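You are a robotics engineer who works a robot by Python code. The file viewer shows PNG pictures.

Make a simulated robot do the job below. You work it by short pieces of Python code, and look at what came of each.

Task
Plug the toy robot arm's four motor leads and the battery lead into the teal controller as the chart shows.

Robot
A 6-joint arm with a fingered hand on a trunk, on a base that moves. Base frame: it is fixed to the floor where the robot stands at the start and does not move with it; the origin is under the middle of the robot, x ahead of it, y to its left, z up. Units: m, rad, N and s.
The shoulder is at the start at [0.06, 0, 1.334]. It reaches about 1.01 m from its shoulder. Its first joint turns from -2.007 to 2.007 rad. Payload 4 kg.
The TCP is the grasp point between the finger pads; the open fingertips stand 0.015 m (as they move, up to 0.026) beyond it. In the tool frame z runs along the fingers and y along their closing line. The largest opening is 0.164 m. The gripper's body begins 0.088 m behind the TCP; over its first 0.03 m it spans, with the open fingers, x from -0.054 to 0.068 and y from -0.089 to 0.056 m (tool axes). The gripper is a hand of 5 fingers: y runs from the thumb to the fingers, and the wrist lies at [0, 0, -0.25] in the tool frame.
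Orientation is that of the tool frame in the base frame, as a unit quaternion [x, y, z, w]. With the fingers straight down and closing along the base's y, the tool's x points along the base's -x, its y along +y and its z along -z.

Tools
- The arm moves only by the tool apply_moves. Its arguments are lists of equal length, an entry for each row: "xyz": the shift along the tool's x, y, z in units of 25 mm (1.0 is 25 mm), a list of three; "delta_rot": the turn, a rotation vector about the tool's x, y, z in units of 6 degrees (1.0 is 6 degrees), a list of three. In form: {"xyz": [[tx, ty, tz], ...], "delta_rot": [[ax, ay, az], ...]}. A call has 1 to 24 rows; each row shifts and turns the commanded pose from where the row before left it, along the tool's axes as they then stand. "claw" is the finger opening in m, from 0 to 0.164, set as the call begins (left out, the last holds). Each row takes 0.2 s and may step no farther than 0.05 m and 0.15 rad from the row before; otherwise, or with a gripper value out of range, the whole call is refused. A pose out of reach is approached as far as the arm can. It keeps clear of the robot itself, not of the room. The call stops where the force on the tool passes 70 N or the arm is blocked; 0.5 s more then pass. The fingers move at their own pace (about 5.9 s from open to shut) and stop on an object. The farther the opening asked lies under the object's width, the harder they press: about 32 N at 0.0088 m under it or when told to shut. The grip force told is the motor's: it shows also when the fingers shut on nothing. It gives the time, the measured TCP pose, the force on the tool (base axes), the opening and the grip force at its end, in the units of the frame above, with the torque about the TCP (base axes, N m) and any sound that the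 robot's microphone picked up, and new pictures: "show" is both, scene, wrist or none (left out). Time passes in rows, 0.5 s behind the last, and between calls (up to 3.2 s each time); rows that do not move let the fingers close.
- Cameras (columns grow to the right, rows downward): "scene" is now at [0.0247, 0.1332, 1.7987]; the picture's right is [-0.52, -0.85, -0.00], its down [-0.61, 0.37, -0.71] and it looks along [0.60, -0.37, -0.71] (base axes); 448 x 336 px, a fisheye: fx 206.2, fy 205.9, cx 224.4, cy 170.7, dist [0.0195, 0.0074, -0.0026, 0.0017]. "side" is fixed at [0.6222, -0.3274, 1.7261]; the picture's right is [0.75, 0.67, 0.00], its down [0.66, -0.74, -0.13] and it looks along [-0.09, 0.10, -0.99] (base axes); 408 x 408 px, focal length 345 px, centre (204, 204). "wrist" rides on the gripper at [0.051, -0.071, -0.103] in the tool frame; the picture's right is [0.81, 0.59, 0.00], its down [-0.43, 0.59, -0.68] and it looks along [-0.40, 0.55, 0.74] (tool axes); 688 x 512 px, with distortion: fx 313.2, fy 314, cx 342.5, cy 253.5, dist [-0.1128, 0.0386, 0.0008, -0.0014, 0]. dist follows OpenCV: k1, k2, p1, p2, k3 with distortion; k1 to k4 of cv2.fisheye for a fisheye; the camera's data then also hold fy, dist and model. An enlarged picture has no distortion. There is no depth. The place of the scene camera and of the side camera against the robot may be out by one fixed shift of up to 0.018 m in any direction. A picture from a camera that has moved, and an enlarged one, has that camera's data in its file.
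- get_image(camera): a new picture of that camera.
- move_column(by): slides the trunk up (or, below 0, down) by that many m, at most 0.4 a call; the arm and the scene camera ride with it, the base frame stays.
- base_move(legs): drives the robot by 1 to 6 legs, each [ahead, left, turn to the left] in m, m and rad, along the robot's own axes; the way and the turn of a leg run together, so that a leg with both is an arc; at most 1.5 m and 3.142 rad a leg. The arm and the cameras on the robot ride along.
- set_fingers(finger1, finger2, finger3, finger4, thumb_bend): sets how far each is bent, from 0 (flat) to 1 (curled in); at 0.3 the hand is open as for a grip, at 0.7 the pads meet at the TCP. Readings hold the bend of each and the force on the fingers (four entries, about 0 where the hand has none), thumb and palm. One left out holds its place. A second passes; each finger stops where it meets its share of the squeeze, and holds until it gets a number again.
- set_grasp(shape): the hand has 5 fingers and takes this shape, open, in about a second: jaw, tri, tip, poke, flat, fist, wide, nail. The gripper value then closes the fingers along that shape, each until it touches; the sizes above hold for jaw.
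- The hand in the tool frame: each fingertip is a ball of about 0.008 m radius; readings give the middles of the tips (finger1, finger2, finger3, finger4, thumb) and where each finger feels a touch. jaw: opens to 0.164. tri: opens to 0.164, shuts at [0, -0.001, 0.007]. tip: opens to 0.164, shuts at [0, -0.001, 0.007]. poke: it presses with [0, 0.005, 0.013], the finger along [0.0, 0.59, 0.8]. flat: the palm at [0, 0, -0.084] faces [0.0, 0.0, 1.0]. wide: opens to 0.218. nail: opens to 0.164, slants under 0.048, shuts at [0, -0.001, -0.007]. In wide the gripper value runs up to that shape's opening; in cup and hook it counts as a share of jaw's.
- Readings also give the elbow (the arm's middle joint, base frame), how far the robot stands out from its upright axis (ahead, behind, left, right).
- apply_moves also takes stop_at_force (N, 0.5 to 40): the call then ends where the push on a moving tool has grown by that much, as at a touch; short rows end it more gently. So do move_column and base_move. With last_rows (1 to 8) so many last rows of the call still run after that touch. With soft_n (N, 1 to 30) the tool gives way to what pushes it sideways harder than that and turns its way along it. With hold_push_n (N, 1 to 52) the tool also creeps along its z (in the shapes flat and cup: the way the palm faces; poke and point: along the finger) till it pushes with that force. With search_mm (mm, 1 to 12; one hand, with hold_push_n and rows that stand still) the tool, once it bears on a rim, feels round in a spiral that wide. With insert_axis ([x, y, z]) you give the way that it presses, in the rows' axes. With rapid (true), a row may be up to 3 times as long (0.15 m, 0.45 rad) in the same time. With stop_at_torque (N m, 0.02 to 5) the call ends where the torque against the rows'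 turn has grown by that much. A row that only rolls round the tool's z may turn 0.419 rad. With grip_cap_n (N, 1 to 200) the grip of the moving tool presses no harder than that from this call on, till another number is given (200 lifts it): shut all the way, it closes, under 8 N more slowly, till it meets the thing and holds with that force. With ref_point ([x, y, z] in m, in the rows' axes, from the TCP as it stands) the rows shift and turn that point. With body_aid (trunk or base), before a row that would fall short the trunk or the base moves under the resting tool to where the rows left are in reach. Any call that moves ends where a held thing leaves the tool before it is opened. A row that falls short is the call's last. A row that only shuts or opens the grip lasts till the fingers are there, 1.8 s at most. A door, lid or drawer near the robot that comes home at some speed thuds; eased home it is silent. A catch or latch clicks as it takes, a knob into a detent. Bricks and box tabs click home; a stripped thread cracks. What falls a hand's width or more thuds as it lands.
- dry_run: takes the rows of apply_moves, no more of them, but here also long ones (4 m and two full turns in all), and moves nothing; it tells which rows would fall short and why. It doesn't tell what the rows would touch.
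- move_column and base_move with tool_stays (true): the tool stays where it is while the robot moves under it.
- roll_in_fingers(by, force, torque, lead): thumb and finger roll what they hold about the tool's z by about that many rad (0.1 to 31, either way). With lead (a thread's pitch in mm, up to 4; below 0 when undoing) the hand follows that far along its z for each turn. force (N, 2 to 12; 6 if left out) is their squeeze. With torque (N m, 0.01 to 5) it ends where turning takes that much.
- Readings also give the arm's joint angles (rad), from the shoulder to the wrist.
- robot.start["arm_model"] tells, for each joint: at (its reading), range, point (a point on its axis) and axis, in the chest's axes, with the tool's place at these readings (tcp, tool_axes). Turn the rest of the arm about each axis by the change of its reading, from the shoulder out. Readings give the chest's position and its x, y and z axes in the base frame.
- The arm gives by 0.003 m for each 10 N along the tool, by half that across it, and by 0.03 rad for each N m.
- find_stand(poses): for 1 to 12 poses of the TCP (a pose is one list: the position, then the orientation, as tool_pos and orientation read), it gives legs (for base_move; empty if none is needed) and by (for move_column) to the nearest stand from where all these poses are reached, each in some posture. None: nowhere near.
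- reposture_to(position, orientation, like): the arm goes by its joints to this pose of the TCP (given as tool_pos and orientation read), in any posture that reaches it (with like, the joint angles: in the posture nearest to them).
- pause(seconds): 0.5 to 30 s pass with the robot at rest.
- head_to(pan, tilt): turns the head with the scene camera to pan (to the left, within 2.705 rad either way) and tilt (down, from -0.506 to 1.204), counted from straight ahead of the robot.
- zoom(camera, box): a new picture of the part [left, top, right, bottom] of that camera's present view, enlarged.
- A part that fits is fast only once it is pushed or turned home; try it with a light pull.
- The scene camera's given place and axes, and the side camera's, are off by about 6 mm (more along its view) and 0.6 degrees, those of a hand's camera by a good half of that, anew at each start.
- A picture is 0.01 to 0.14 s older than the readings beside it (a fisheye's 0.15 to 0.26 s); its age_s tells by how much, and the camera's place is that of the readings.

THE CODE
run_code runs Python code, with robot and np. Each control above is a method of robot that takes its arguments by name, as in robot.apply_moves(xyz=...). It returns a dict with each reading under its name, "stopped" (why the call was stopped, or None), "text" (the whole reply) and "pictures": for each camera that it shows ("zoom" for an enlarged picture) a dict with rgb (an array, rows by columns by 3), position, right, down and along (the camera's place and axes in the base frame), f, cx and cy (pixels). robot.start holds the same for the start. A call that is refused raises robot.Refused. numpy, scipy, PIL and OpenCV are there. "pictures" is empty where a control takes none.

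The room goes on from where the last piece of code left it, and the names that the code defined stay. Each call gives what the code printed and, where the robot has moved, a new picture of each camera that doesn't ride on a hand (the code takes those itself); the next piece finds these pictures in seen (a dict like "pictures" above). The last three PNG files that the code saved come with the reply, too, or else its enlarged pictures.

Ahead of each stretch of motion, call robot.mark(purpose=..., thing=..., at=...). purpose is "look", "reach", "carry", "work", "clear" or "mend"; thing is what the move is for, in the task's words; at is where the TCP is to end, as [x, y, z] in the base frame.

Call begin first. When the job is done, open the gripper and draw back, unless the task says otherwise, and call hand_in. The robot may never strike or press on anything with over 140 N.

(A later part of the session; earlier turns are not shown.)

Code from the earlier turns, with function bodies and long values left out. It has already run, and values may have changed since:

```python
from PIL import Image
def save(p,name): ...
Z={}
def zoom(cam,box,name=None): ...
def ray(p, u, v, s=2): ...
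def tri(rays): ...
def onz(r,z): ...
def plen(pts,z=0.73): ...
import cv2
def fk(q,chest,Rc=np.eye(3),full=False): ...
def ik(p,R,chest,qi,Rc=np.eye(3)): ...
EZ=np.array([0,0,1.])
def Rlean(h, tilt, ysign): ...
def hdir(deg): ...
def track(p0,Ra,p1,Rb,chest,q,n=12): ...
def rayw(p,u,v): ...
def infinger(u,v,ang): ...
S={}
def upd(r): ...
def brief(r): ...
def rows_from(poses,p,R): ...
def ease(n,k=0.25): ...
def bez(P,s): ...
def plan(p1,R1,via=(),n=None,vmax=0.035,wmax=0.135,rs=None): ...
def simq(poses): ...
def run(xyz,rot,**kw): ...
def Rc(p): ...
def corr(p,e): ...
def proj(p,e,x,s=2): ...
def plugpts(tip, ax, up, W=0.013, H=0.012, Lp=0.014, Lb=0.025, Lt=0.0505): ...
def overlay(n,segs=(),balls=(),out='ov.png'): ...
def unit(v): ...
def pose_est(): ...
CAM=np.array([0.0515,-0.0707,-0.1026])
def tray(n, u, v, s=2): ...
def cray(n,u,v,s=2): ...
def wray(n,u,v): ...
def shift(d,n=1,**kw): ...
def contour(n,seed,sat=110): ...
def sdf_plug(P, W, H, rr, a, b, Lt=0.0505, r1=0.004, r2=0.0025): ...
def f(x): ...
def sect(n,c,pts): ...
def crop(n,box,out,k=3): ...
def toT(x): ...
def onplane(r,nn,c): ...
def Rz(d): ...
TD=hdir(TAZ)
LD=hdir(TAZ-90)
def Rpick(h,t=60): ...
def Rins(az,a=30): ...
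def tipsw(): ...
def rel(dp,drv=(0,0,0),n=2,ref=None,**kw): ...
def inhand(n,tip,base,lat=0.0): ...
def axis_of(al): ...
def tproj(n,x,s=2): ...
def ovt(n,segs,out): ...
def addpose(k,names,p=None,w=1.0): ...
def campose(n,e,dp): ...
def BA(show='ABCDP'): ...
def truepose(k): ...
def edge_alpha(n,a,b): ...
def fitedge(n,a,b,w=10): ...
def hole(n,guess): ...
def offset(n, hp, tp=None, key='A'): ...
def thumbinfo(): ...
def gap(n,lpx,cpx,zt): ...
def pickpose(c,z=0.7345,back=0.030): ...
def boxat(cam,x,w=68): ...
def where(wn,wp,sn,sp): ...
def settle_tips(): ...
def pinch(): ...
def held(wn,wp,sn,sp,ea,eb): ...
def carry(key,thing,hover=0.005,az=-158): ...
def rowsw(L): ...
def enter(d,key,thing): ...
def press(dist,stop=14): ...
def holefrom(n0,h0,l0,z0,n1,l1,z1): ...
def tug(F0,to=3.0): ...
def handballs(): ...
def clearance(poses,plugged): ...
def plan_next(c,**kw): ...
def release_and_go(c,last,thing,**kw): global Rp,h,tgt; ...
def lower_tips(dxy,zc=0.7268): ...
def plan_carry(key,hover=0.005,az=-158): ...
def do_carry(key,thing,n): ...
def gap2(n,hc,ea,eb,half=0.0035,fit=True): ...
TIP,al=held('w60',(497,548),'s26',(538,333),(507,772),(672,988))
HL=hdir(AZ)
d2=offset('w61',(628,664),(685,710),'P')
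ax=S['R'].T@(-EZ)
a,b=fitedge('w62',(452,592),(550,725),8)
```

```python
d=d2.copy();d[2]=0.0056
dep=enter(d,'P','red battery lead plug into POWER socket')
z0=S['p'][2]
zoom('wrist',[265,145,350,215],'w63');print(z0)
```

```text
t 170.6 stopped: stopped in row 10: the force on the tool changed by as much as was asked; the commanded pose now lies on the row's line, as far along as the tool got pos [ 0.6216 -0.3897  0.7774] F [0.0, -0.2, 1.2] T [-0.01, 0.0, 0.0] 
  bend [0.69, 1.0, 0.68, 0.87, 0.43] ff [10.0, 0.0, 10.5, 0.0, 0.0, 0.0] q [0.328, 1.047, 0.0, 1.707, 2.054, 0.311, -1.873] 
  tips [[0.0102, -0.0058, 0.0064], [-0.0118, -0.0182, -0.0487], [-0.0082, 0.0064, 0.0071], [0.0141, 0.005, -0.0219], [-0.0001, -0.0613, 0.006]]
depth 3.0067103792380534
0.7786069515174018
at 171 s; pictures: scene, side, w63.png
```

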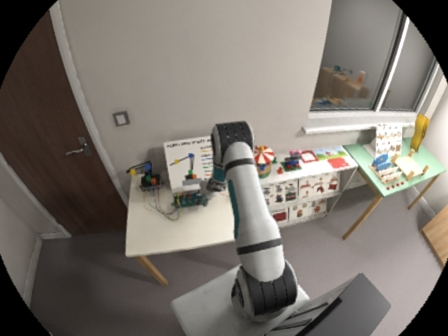

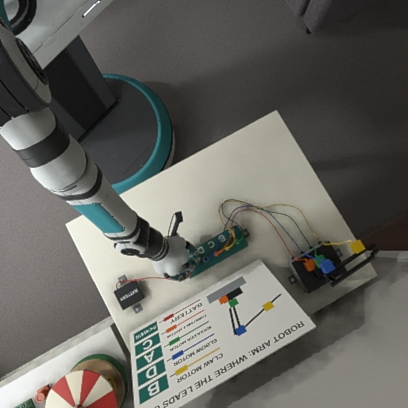

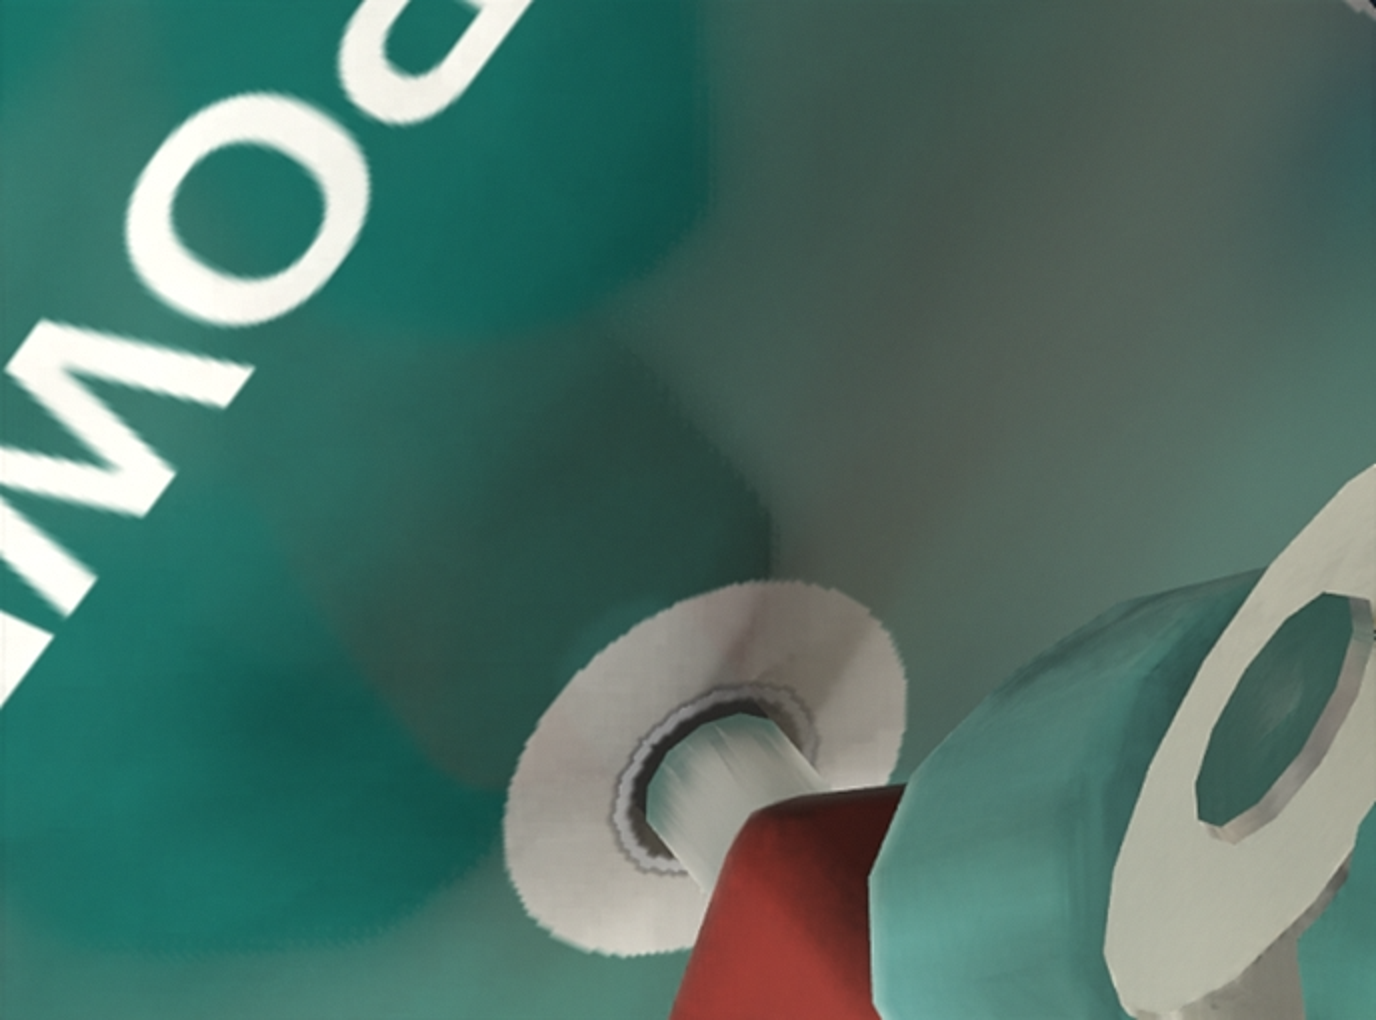

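```python
r=press(0.0150)
zoom('wrist',[265,150,355,225],'w64');save(S['w'],'w.png');print(r['text'][:600])
```

```text
t 173.6 stopped: None pos [ 0.6203 -0.391   0.7667] F [-1.71, 0.07, 10.05] T [-0.01, -0.05, 0.01] 
  bend [0.68, 1.0, 0.68, 0.87, 0.43] ff [12.1, 0.0, 11.4, 0.1, 0.0, 0.0] q [0.33, 1.079, 0.0, 1.688, 2.093, 0.323, -1.916] 
  tips [[0.0115, -0.0037, 0.0072], [-0.0118, -0.0182, -0.0487], [-0.0085, 0.0079, 0.0066], [0.0141, 0.005, -0.0219], [-0.0001, -0.0613, 0.006]]
z 0.7673184661098094 None
thumb n -56.7 z-table 13.8
clock: 173.6
tool_pos: [0.6203, -0.391, 0.7667]
orientation: [0.811, 0.504, 0.275, 0.111]
force: [-1.7, 1.1, 10.6]
mean force: [-1.71, 0.07, 10.05]
wrist_torque: [-0.01, -0.05, 0.01]
gripper_width: 0.0432
gripper_force: 12.0
shape: fingers
bend: [0.68, 1.0, 0.68, 0.87, 0.43]
finger forces: [12.1, 0.0, 11.4, 0.1, 0.0, 0.0]
fingertips: [[0.0115, -0.0037, 0.0072], [-0.0118, -0.0182, -0.0487], [-0.0085, 0.0079, 0.0066], [0.0141, 0.005, -0.0219], [-0.0001, -0.0613, 0.006]]
touch: [[0.0073, -0.0015, 0.0069], -, [-0.0031, 0.006, 0.0071], -, -]
joint angles: [0.33, 1.079, 0.0, 1.688, 2.093, 0.323, -1.
at 174 s; pictures: scene, side, w64.png, w.png
```

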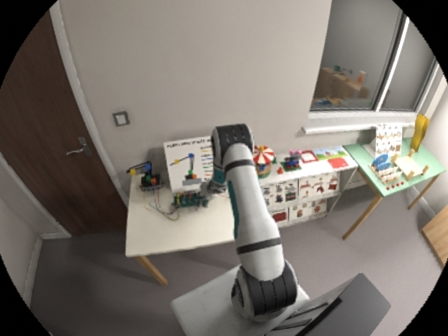

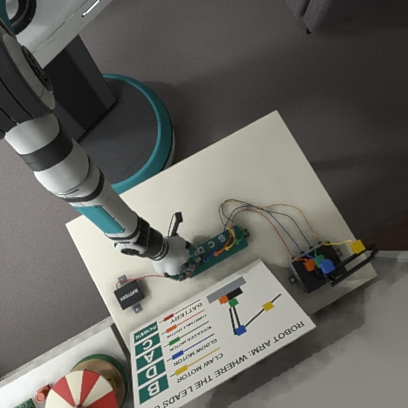

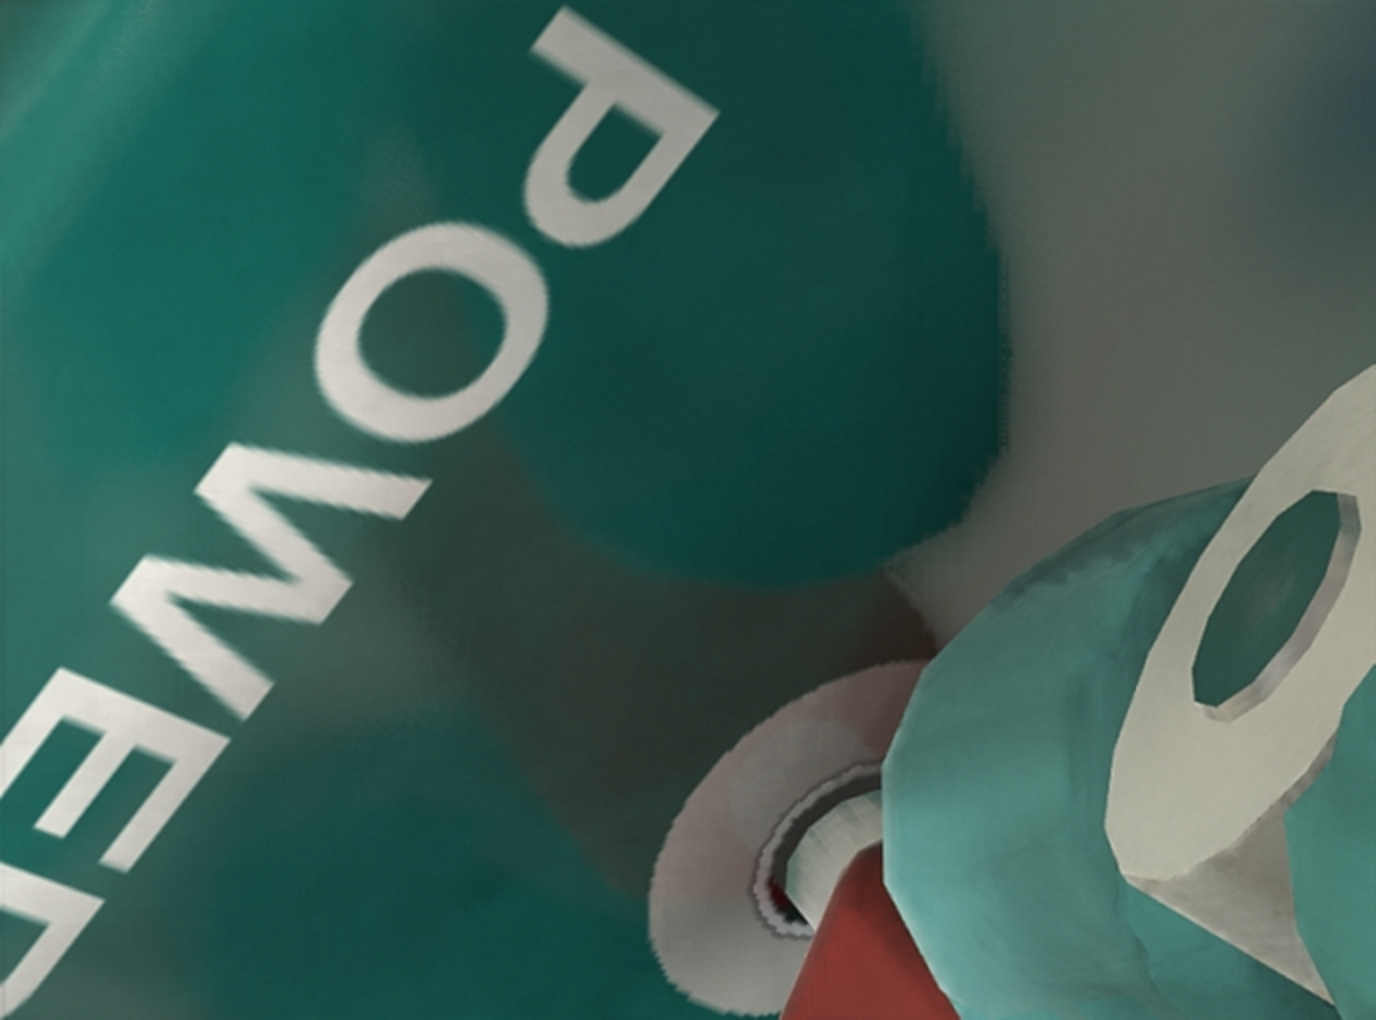

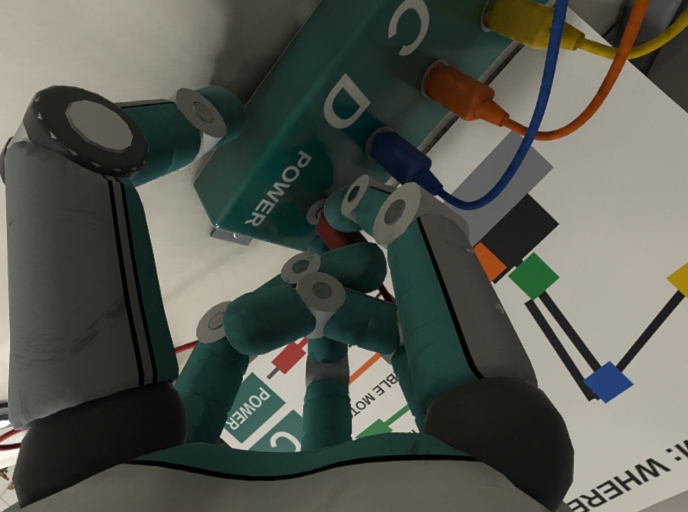

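```python
zoom('wrist',[290,180,380,260],'w65')
up=S['R'].T@EZ
for i in (0,2):print(S['p']+S['R']@np.array(S['r']['fingertips'][i]))
hc=holefrom('w63',(716,779),(247,211),z0,'w64',(432,333),S['p'][2]);print(hc,tproj('w64',hc),tproj('w65',hc),S['p']+S['R']@hc)
zoom('side',[150,245,215,300],'s63')
```

```text
[ 0.6254 -0.3782  0.7635]
[ 0.627  -0.4012  0.7627]
[-0.0022 -0.0026  0.0186] [852.8731 847.6391] [521.7849 413.096 ] [ 0.628  -0.3896  0.7501]
at 174 s; pictures: w65.png, s63.png
```

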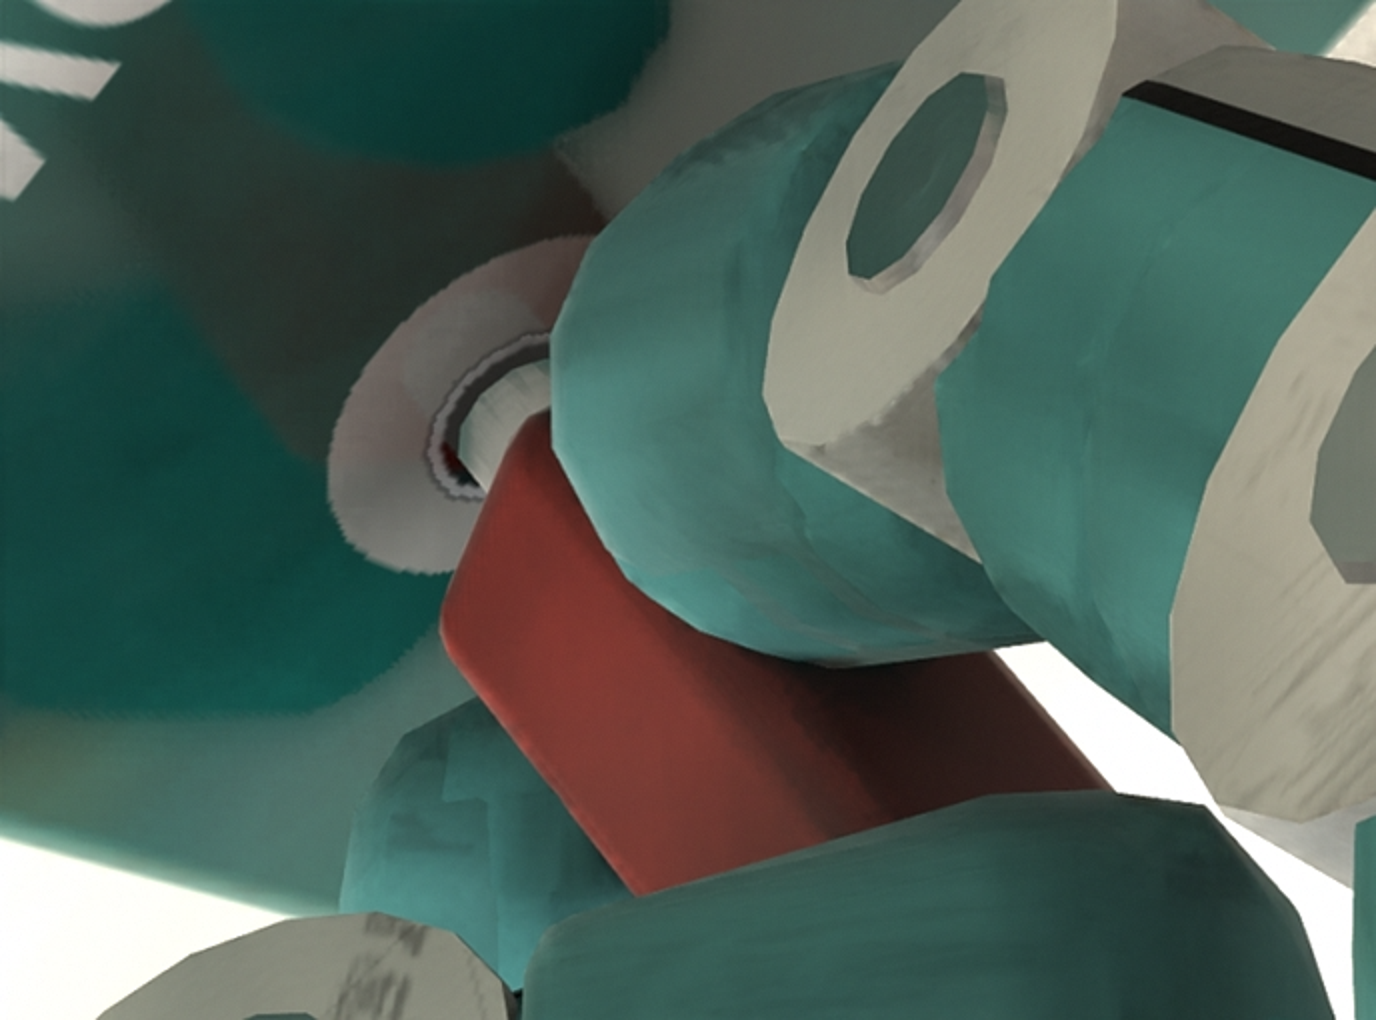

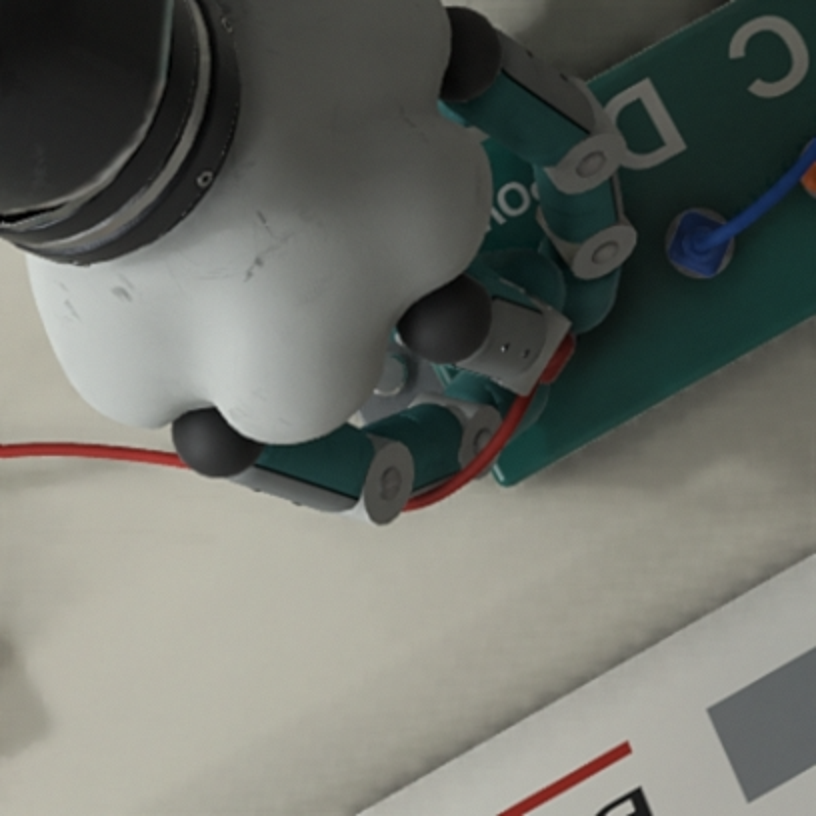

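```python
gap2('w65',hc,(452,578),(510,450))
# earlier state
hc0=onplane(tray('w63',716,779),up,0.7501-z0)
gap2('w63',hc0,(678,1000),(735,845))
a,b=fitedge('w65',(462,675),(630,885),8);print(edge_alpha('w65',a,b));ax=S['R'].T@(-EZ);print(np.degrees(np.arctan2(-ax@TD,ax[2])), np.degrees(ax@LD))
print(S['r']['text'])
```

```text
w65 gap mm 4.39 hole px [521.7849 413.096 ]
w63 gap mm 6.91 hole px [716. 779.]
34.846806679493106
34.50737680779114 -0.0907069194767551
clock: 173.6
tool_pos: [0.6203, -0.391, 0.7667]
orientation: [0.811, 0.504, 0.275, 0.111]
force: [-1.7, 1.1, 10.6]
mean force: [-1.71, 0.07, 10.05]
wrist_torque: [-0.01, -0.05, 0.01]
gripper_width: 0.0432
gripper_force: 12.0
shape: fingers
bend: [0.68, 1.0, 0.68, 0.87, 0.43]
finger forces: [12.1, 0.0, 11.4, 0.1, 0.0, 0.0]
fingertips: [[0.0115, -0.0037, 0.0072], [-0.0118, -0.0182, -0.0487], [-0.0085, 0.0079, 0.0066], [0.0141, 0.005, -0.0219], [-0.0001, -0.0613, 0.006]]
touch: [[0.0073, -0.0015, 0.0069], -, [-0.0031, 0.006, 0.0071], -, -]
joint angles: [0.33, 1.079, 0.0, 1.688, 2.093, 0.323, -1.916]
elbow: [0.306, -0.3536, 1.3391]
joints allow a turn about the tool's z of: [4.887, -1.047]
trunk travel left (down, up): [-0.732, 0.258]
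robot x, y, heading: [-0.0632, -0.248, -0.007]
stands out: [0.707, 0.336, 0.319, 0.32]
chest position: [-0.0626, -0.2456, 1.2034]
chest axes: [[1.0, -0.0032, -0.0009], [0.0032, 1.0, -0.0003], [0.0009, 0.0003, 1.0]]
head pan, tilt: [-0.545, 0.787]
at 174 s; pictures: none, as the robot has not moved
```

```python
# plug geometry from the hover picture w62 (tool frame)
axh=axis_of(33.8);t0=onplane(tray('w61',709,738),LD,TIP@LD)
fwT=np.cross(LD,-axh);fwT*=np.sign(fwT@(CAM-t0))
im=cv2.resize(Z['w62']['rgb'],None,fx=2,fy=2,interpolation=cv2.INTER_CUBIC).copy()
im=np.clip(im.astype(float)*1.5,0,255).astype(np.uint8)
def ring(h,w,col,sq=True,n='w62',t=t0,im=im):
    pts=[(a*w,b*w) for a,b in [(1,1),(1,-1),(-1,-1),(-1,1)]] if sq else [(w*np.cos(a),w*np.sin(a)) for a in np.linspace(0,6.283,24)]
    P=np.array([tproj(n,t-axh*h+LD*a+fwT*b) for a,b in pts]).astype(np.int32);cv2.polylines(im,[P],True,col,1)
ring(0,0.00275,(255,255,0),False);ring(0.0095,0.0055,(255,255,0));ring(0.0315,0.0055,(0,255,255));ring(0.0335,0.0035,(0,255,0),False)
Image.fromarray(im).save('g.png')
zoom('wrist',[300,200,420,320],'w66')
```

```text
at 174 s; pictures: g.png, w66.png
```

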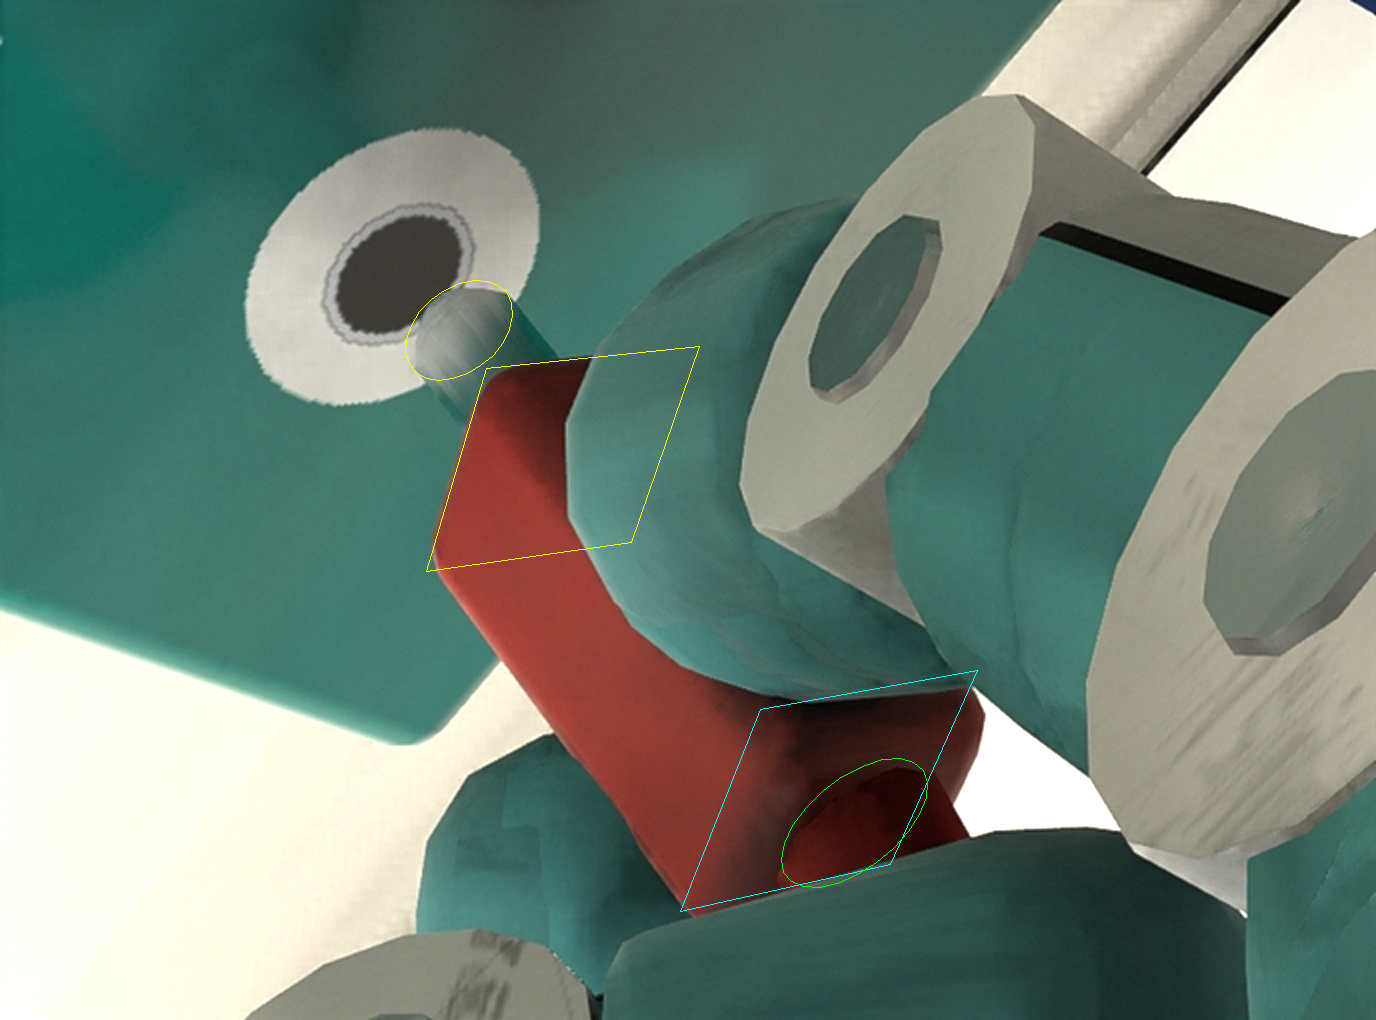

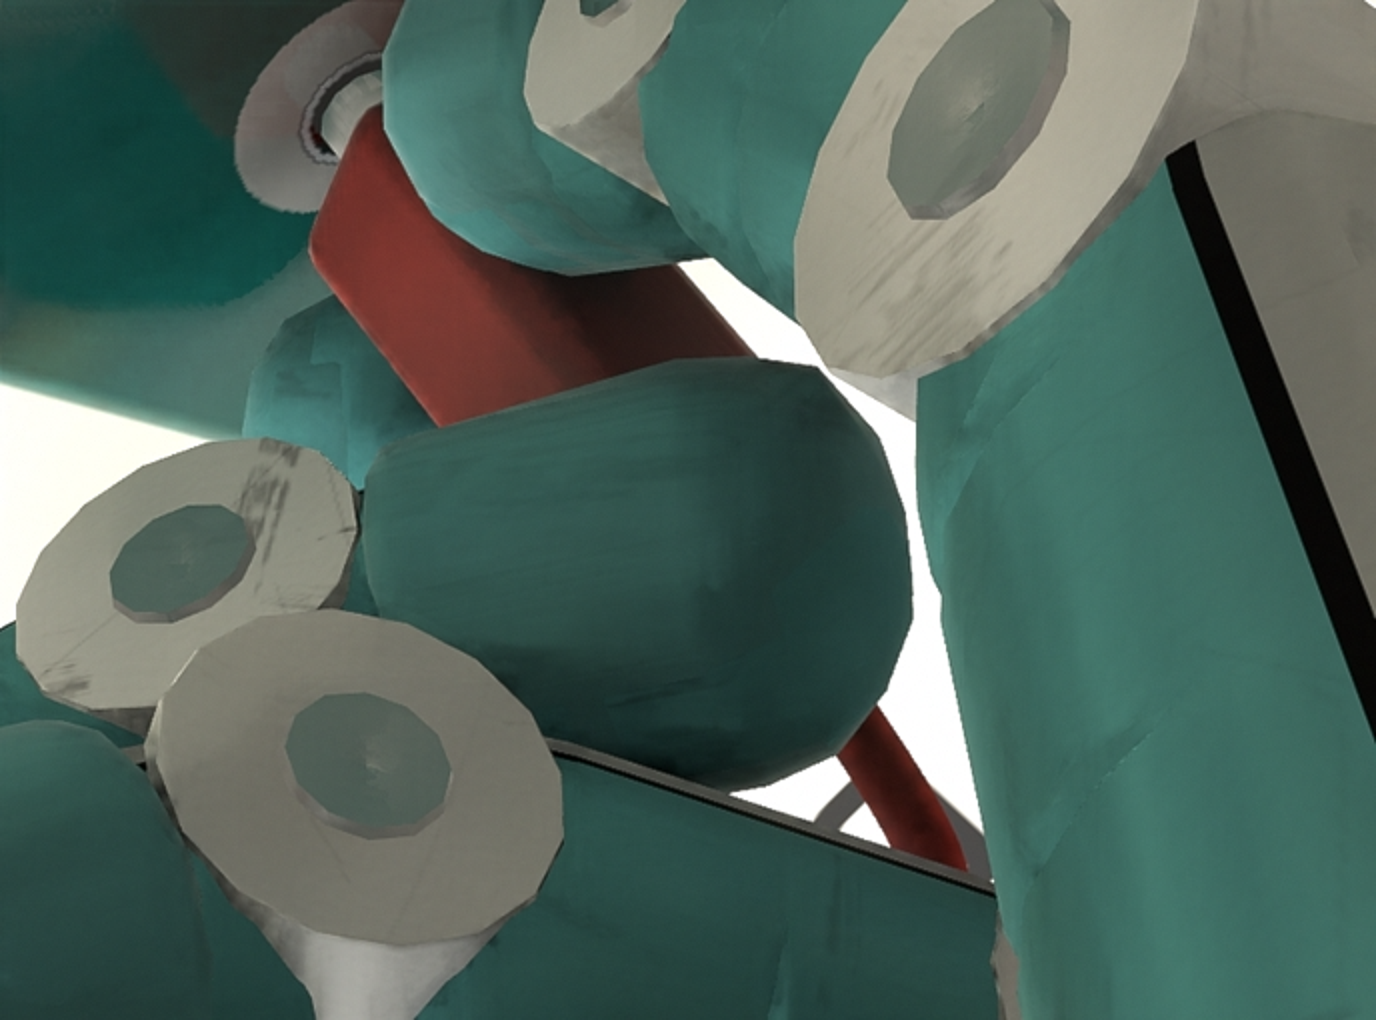

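```python
robot.mark(purpose='work',thing='red battery lead plug into POWER socket',at=(S['p']-[0,0,0.0045]).tolist())
r=upd(robot.set_fingers(finger1=0.80,finger3=0.80));brief(r);print(r['gripper_force'],r['touch']);pose_est();print(S['p'])
zoom('wrist',[290,180,380,260],'w67')
```

```text
t 174.5 stopped: None pos [ 0.6208 -0.3911  0.7664] F [-0.44, 0.14, 8.93] T [0.04, -0.05, 0.01] 
  bend [0.69, 1.0, 0.69, 0.87, 0.43] ff [12.1, 0.0, 11.7, 0.0, 0.0, 0.0] q [0.33, 1.079, 0.0, 1.688, 2.094, 0.323, -1.916] 
  tips [[0.0105, -0.0036, 0.0059], [-0.0118, -0.0182, -0.0487], [-0.0082, 0.0083, 0.0056], [0.0141, 0.005, -0.0219], [-0.0001, -0.0613, 0.006]]
12.2 [[0.0063, -0.002, 0.0053], None, [-0.0038, 0.0057, 0.0057], None, None]
[ 0.6207 -0.3908  0.767 ]
at 175 s; pictures: scene, side, w67.png
```

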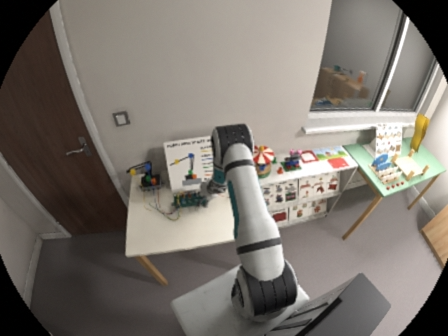

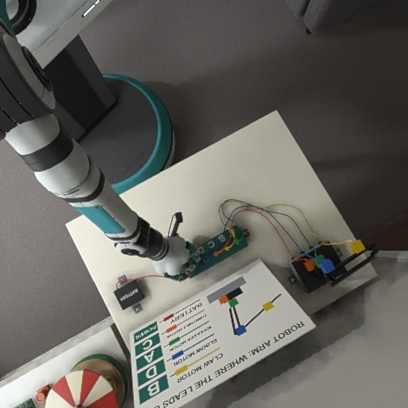

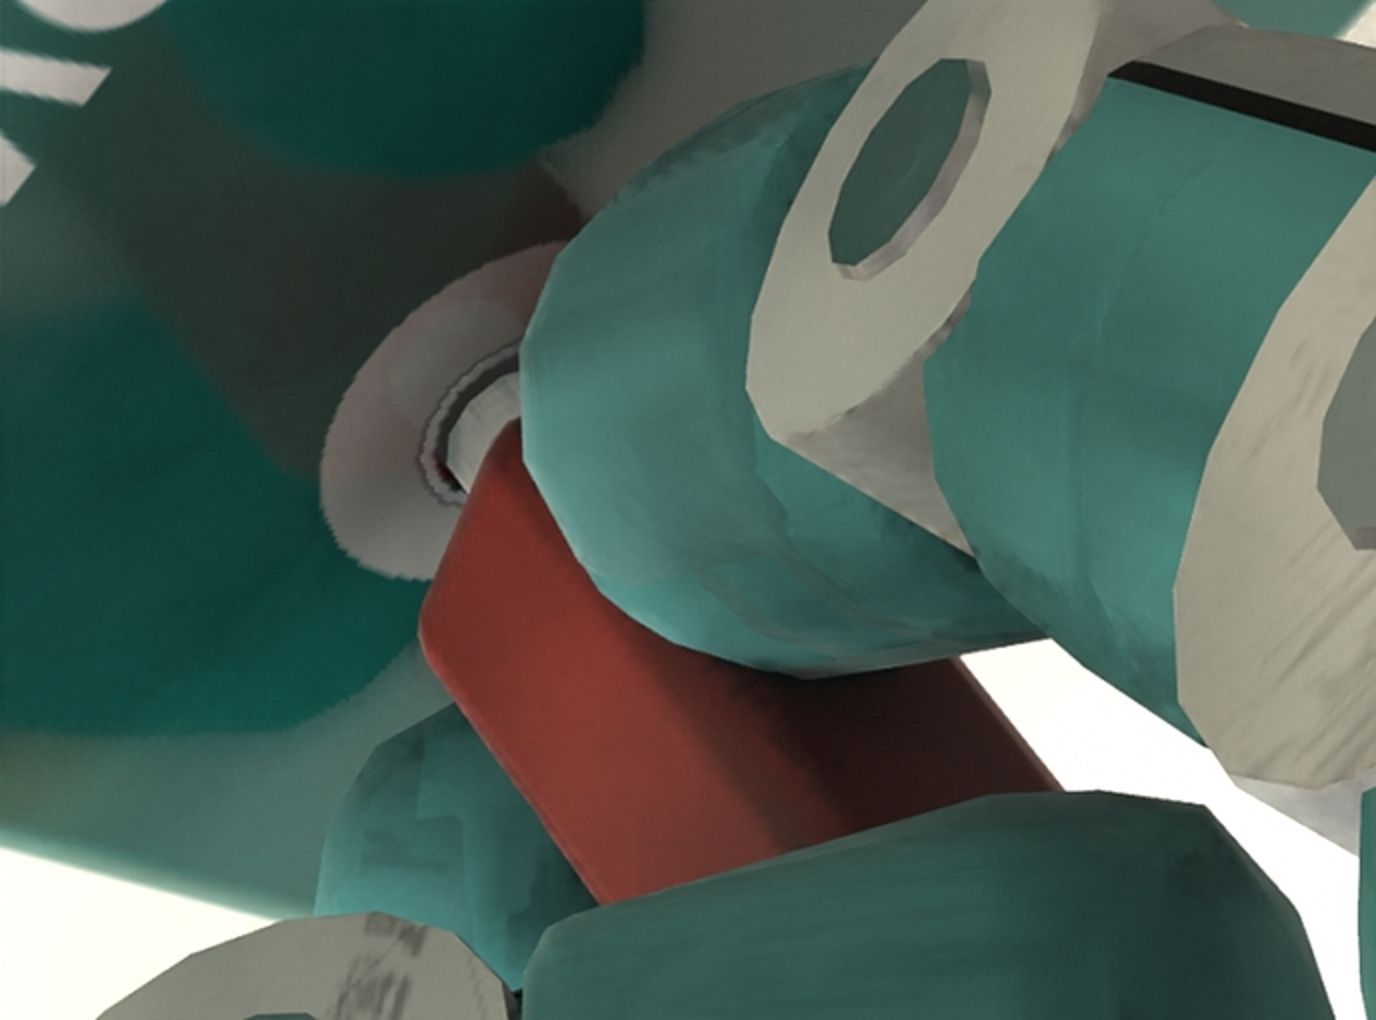

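```python
zoom('wrist',[265,150,355,225],'w68')
n=4;xyz=rowsw([[0,0,-0.0011]]*n+[[0,0,0]]*2)
r=run(xyz,[[0,0,0]]*len(xyz),stop_at_force=7);pose_est();print(S['p'],r.get('sound'),r['touch']);thumbinfo()
for i in (0,2):print(S['p']+S['R']@np.array(S['r']['fingertips'][i]))
zoom('wrist',[270,165,365,245],'w69')
```

```text
t 175.9 stopped: None pos [ 0.6214 -0.3915  0.7638] F [-2.0, 0.47, 12.89] T [-0.05, -0.06, 0.0] 
  bend [0.69, 1.0, 0.69, 0.87, 0.43] ff [13.8, 0.1, 16.9, 0.0, 0.0, 0.0] q [0.33, 1.087, 0.0, 1.681, 2.105, 0.325, -1.929] 
  tips [[0.0107, -0.0048, 0.0053], [-0.0118, -0.0182, -0.0487], [-0.0082, 0.0083, 0.0056], [0.0141, 0.005, -0.0219], [-0.0001, -0.0613, 0.006]]
[ 0.6216 -0.3906  0.7646] None [[0.0077, -0.0022, 0.0052], None, [-0.0055, 0.0056, 0.0076], None, None]
thumb n -55.5 z-table 11.0
[ 0.6245 -0.3784  0.7616]
[ 0.6283 -0.4011  0.761 ]
at 176 s; pictures: scene, side, w68.png, w69.png
```

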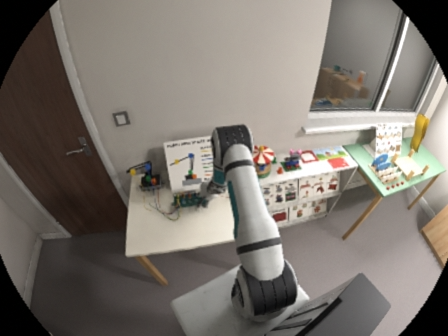

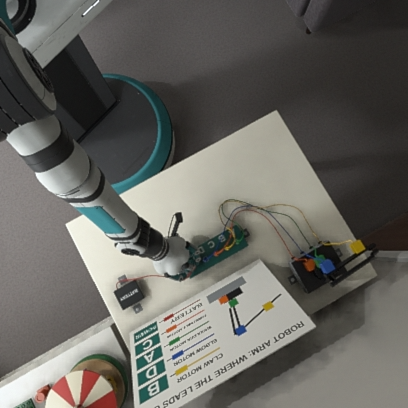

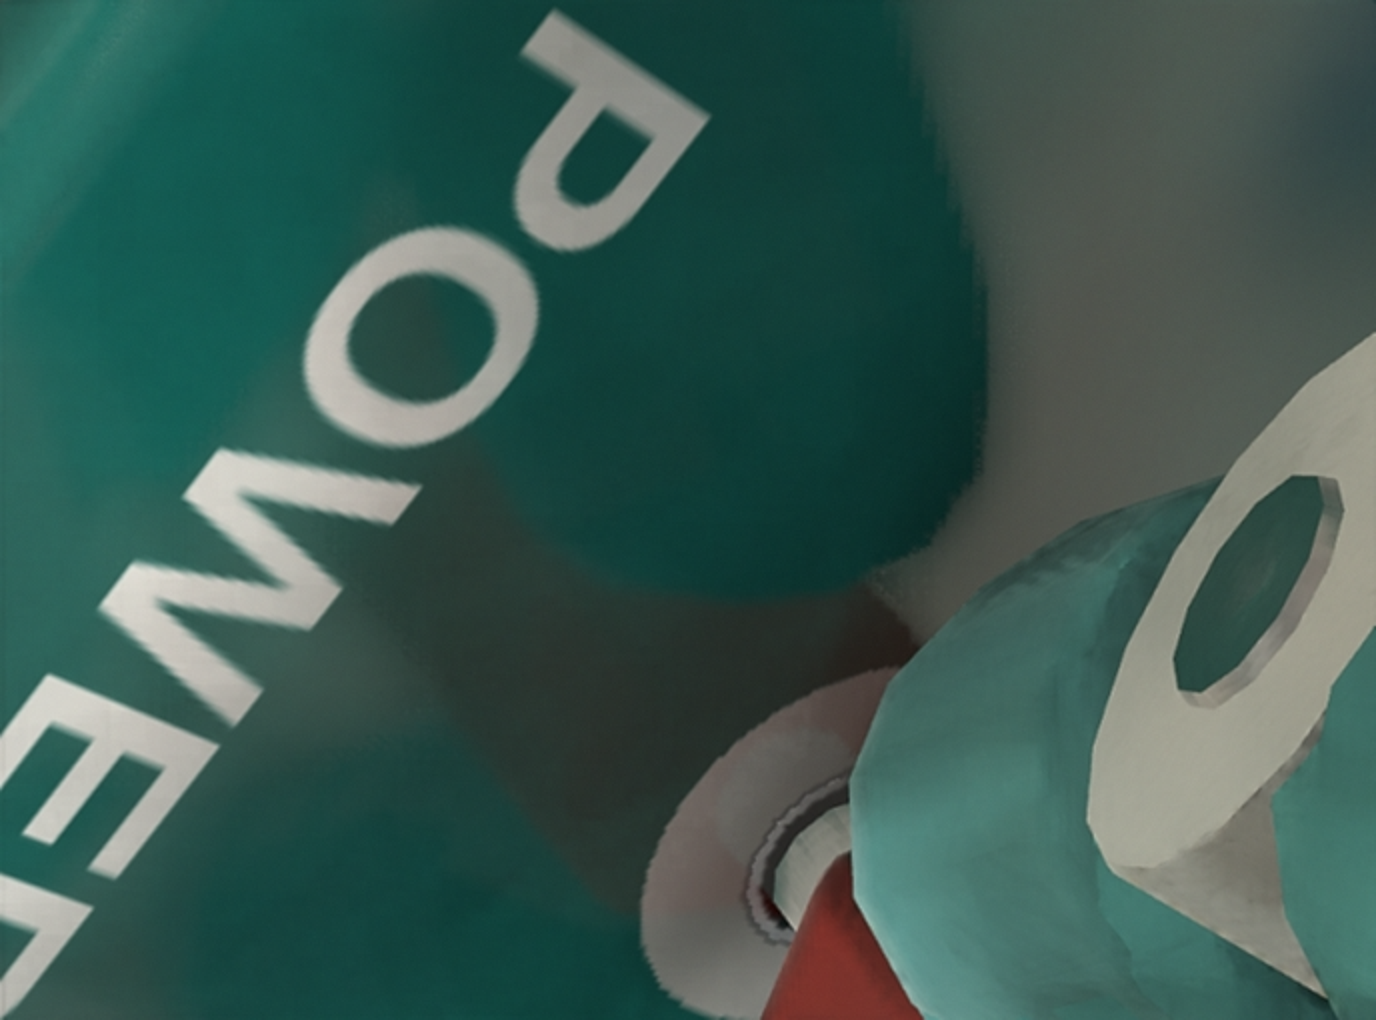

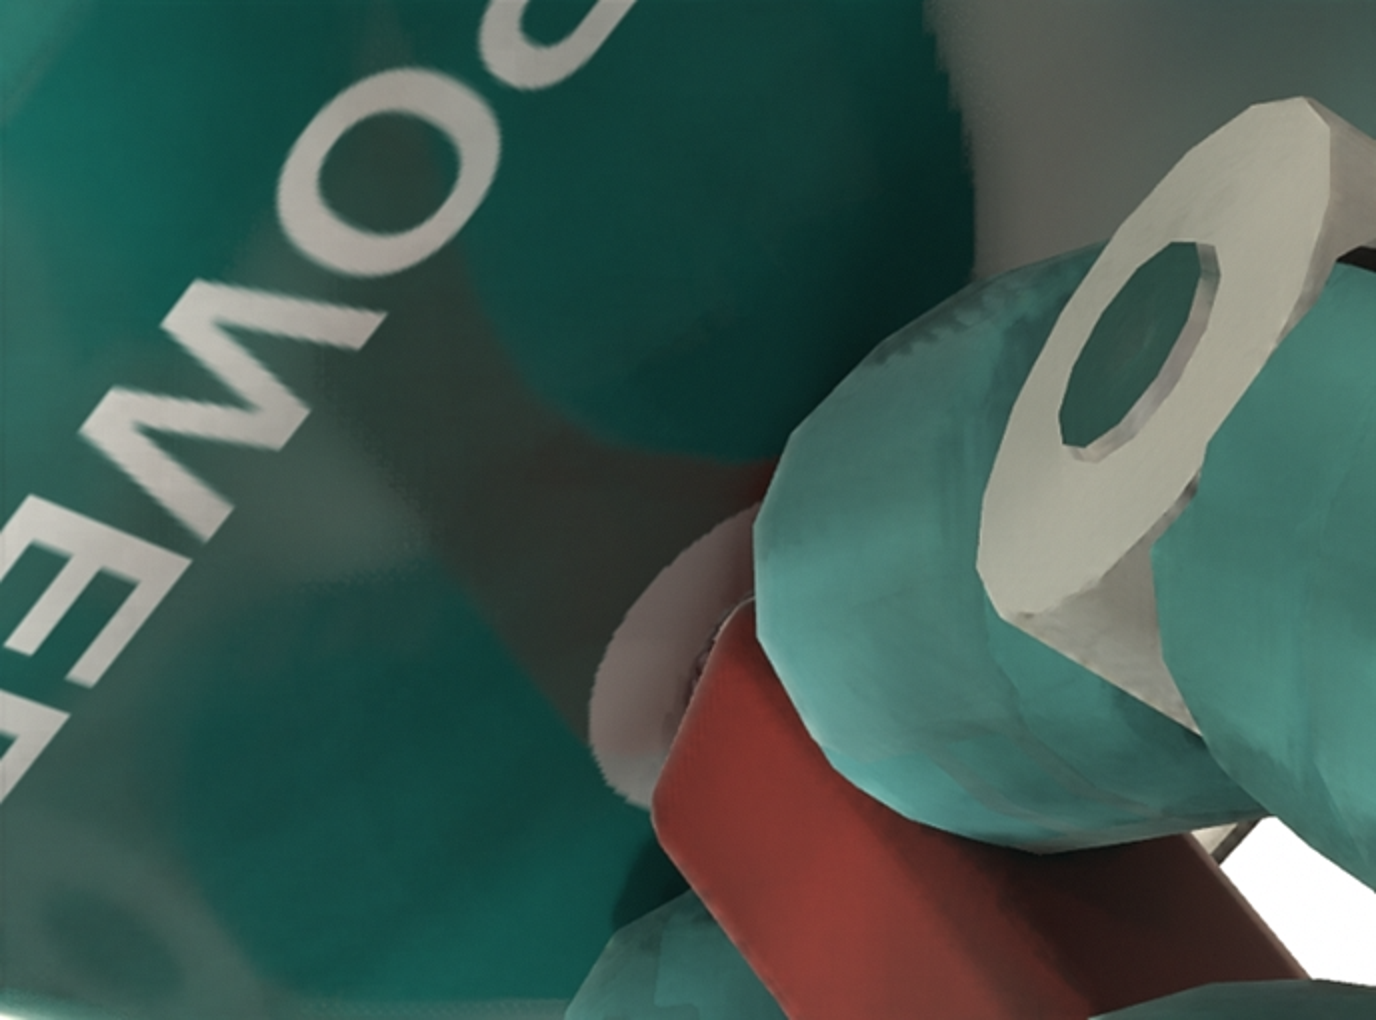

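```python
hc=holefrom('w63',(716,779),(247,211),z0,'w69',(388,173),S['p'][2]);print(hc,S['p']+S['R']@hc)
gap2('w69',hc,(662,770),(712,660))
a,b=fitedge('w69',(675,870),(780,1008),8);print(edge_alpha('w69',a,b));ax=S['R'].T@(-EZ);print(np.degrees(np.arctan2(-ax@TD,ax[2])), np.degrees(ax@LD))
for i in (0,2):print(S['p']+S['R']@np.array(S['r']['touch'][i]))
zoom('side',[150,245,215,300],'s64');save(S['w'],'w.png')
```

```text
[-0.0014 -0.0013  0.0163] [ 0.6292 -0.3895  0.7501]
w69 gap mm 0.96 hole px [782.4121 654.1194]
33.76867506473195
34.50037815168395 -0.015032847631737553
[ 0.6254 -0.3822  0.7619]
[ 0.6282 -0.3972  0.7591]
at 176 s; pictures: s64.png, w.png
```

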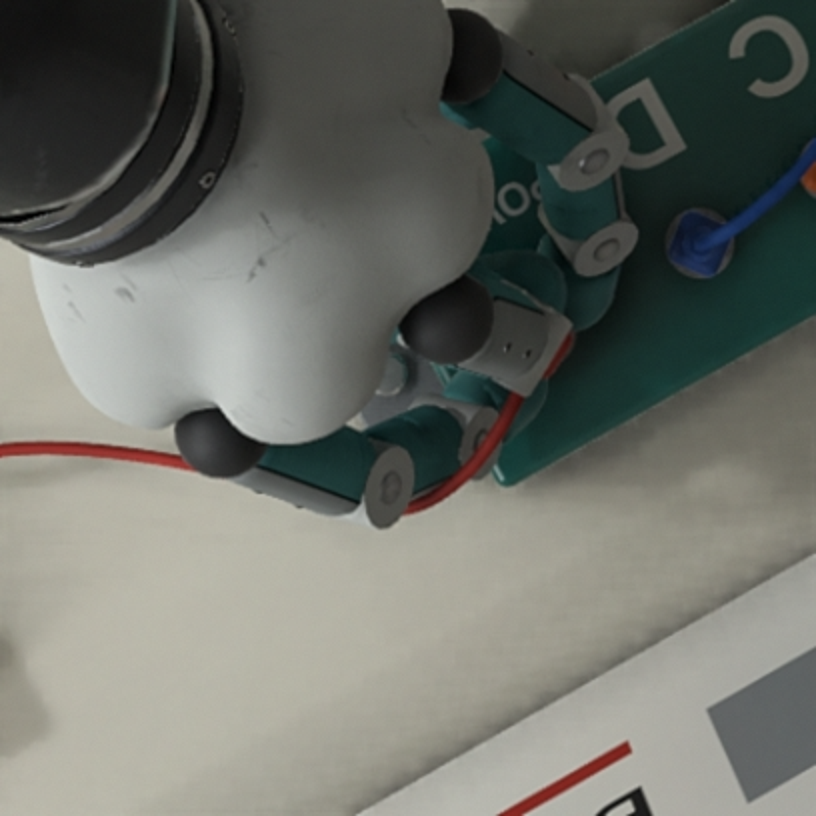

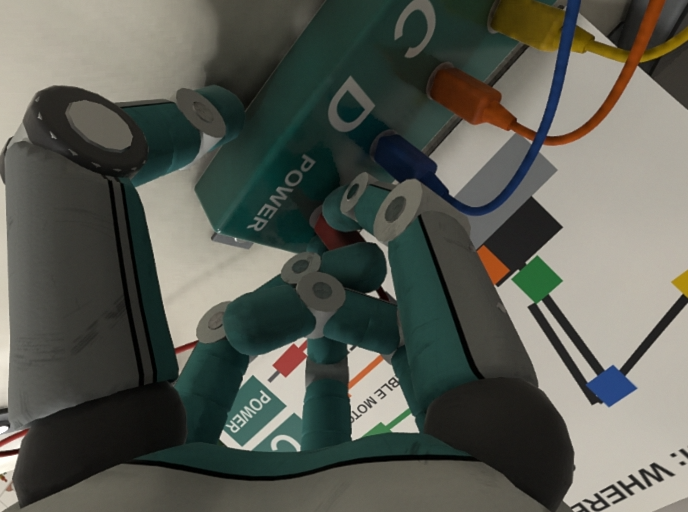

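```python
robot.mark(purpose='mend',thing='red battery lead plug: fingers slid down, take it higher',at=(S['p']+[0.001,0,0.010]).tolist())
r=shift([0,0,0.0058],3)
r=upd(robot.set_fingers(finger1=0.655,finger3=0.655));brief(r)
pose_est();tz=np.mean([(S['p']+S['R']@np.array(S['r']['fingertips'][i]))[2] for i in (0,2)]);print('tip z',tz)
r=shift(-HL*0.001+[0,0,0.7700-tz],3);pose_est()
for i in (0,2):print(S['p']+S['R']@np.array(S['r']['fingertips'][i]))
zoom('wrist',[265,150,365,240],'w70');z70=S['p'][2]
```

```text
t 176.8 stopped: None pos [ 0.6216 -0.3907  0.7648] F [1.1, 0.5, 1.7] T [0.0, -0.01, -0.01] 
  bend [0.69, 1.0, 0.69, 0.87, 0.43] ff [10.3, 0.0, 10.4, 0.0, 0.1, 0.0] q [0.33, 1.082, 0.0, 1.686, 2.094, 0.321, -1.916] 
  tips [[0.0098, -0.0047, 0.0057], [-0.0118, -0.0182, -0.0487], [-0.0078, 0.0069, 0.0057], [0.0141, 0.005, -0.0219], [-0.0001, -0.0613, 0.006]]
t 178.2 stopped: None pos [ 0.6206 -0.3914  0.763 ] F [0.21, 0.48, 0.67] T [0.0, 0.02, -0.02] 
  bend [0.65, 1.0, 0.65, 0.87, 0.43] ff [0.0, 0.0, 0.0, 0.1, 0.1, 0.0] q [0.33, 1.082, 0.0, 1.686, 2.096, 0.319, -1.918] 
  tips [[0.0174, -0.0064, 0.0068], [-0.0118, -0.0182, -0.0487], [-0.0113, 0.0151, 0.0063], [0.0141, 0.005, -0.0219], [-0.0001, -0.0613, 0.006]]
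tip z 0.7612752990933966
t 179.1 stopped: None pos [ 0.62   -0.3917  0.7731] F [-0.2, 0.5, 0.3] T [0.0, -0.01, -0.04] 
  bend [0.65, 1.0, 0.65, 0.87, 0.43] ff [0.0, 0.0, 0.0, 0.1, 0.0, 0.0] q [0.332, 1.061, 0.0, 1.7, 2.073, 0.316, -1.897] 
  tips [[0.0174, -0.0064, 0.0068], [-0.0118, -0.0182, -0.0487], [-0.0104, 0.0156, 0.0061], [0.0141, 0.005, -0.0219], [-0.0001, -0.0613, 0.006]]
[ 0.6251 -0.3731  0.7698]
[ 0.6319 -0.4079  0.7713]
at 179 s; pictures: scene, side, w70.png
```

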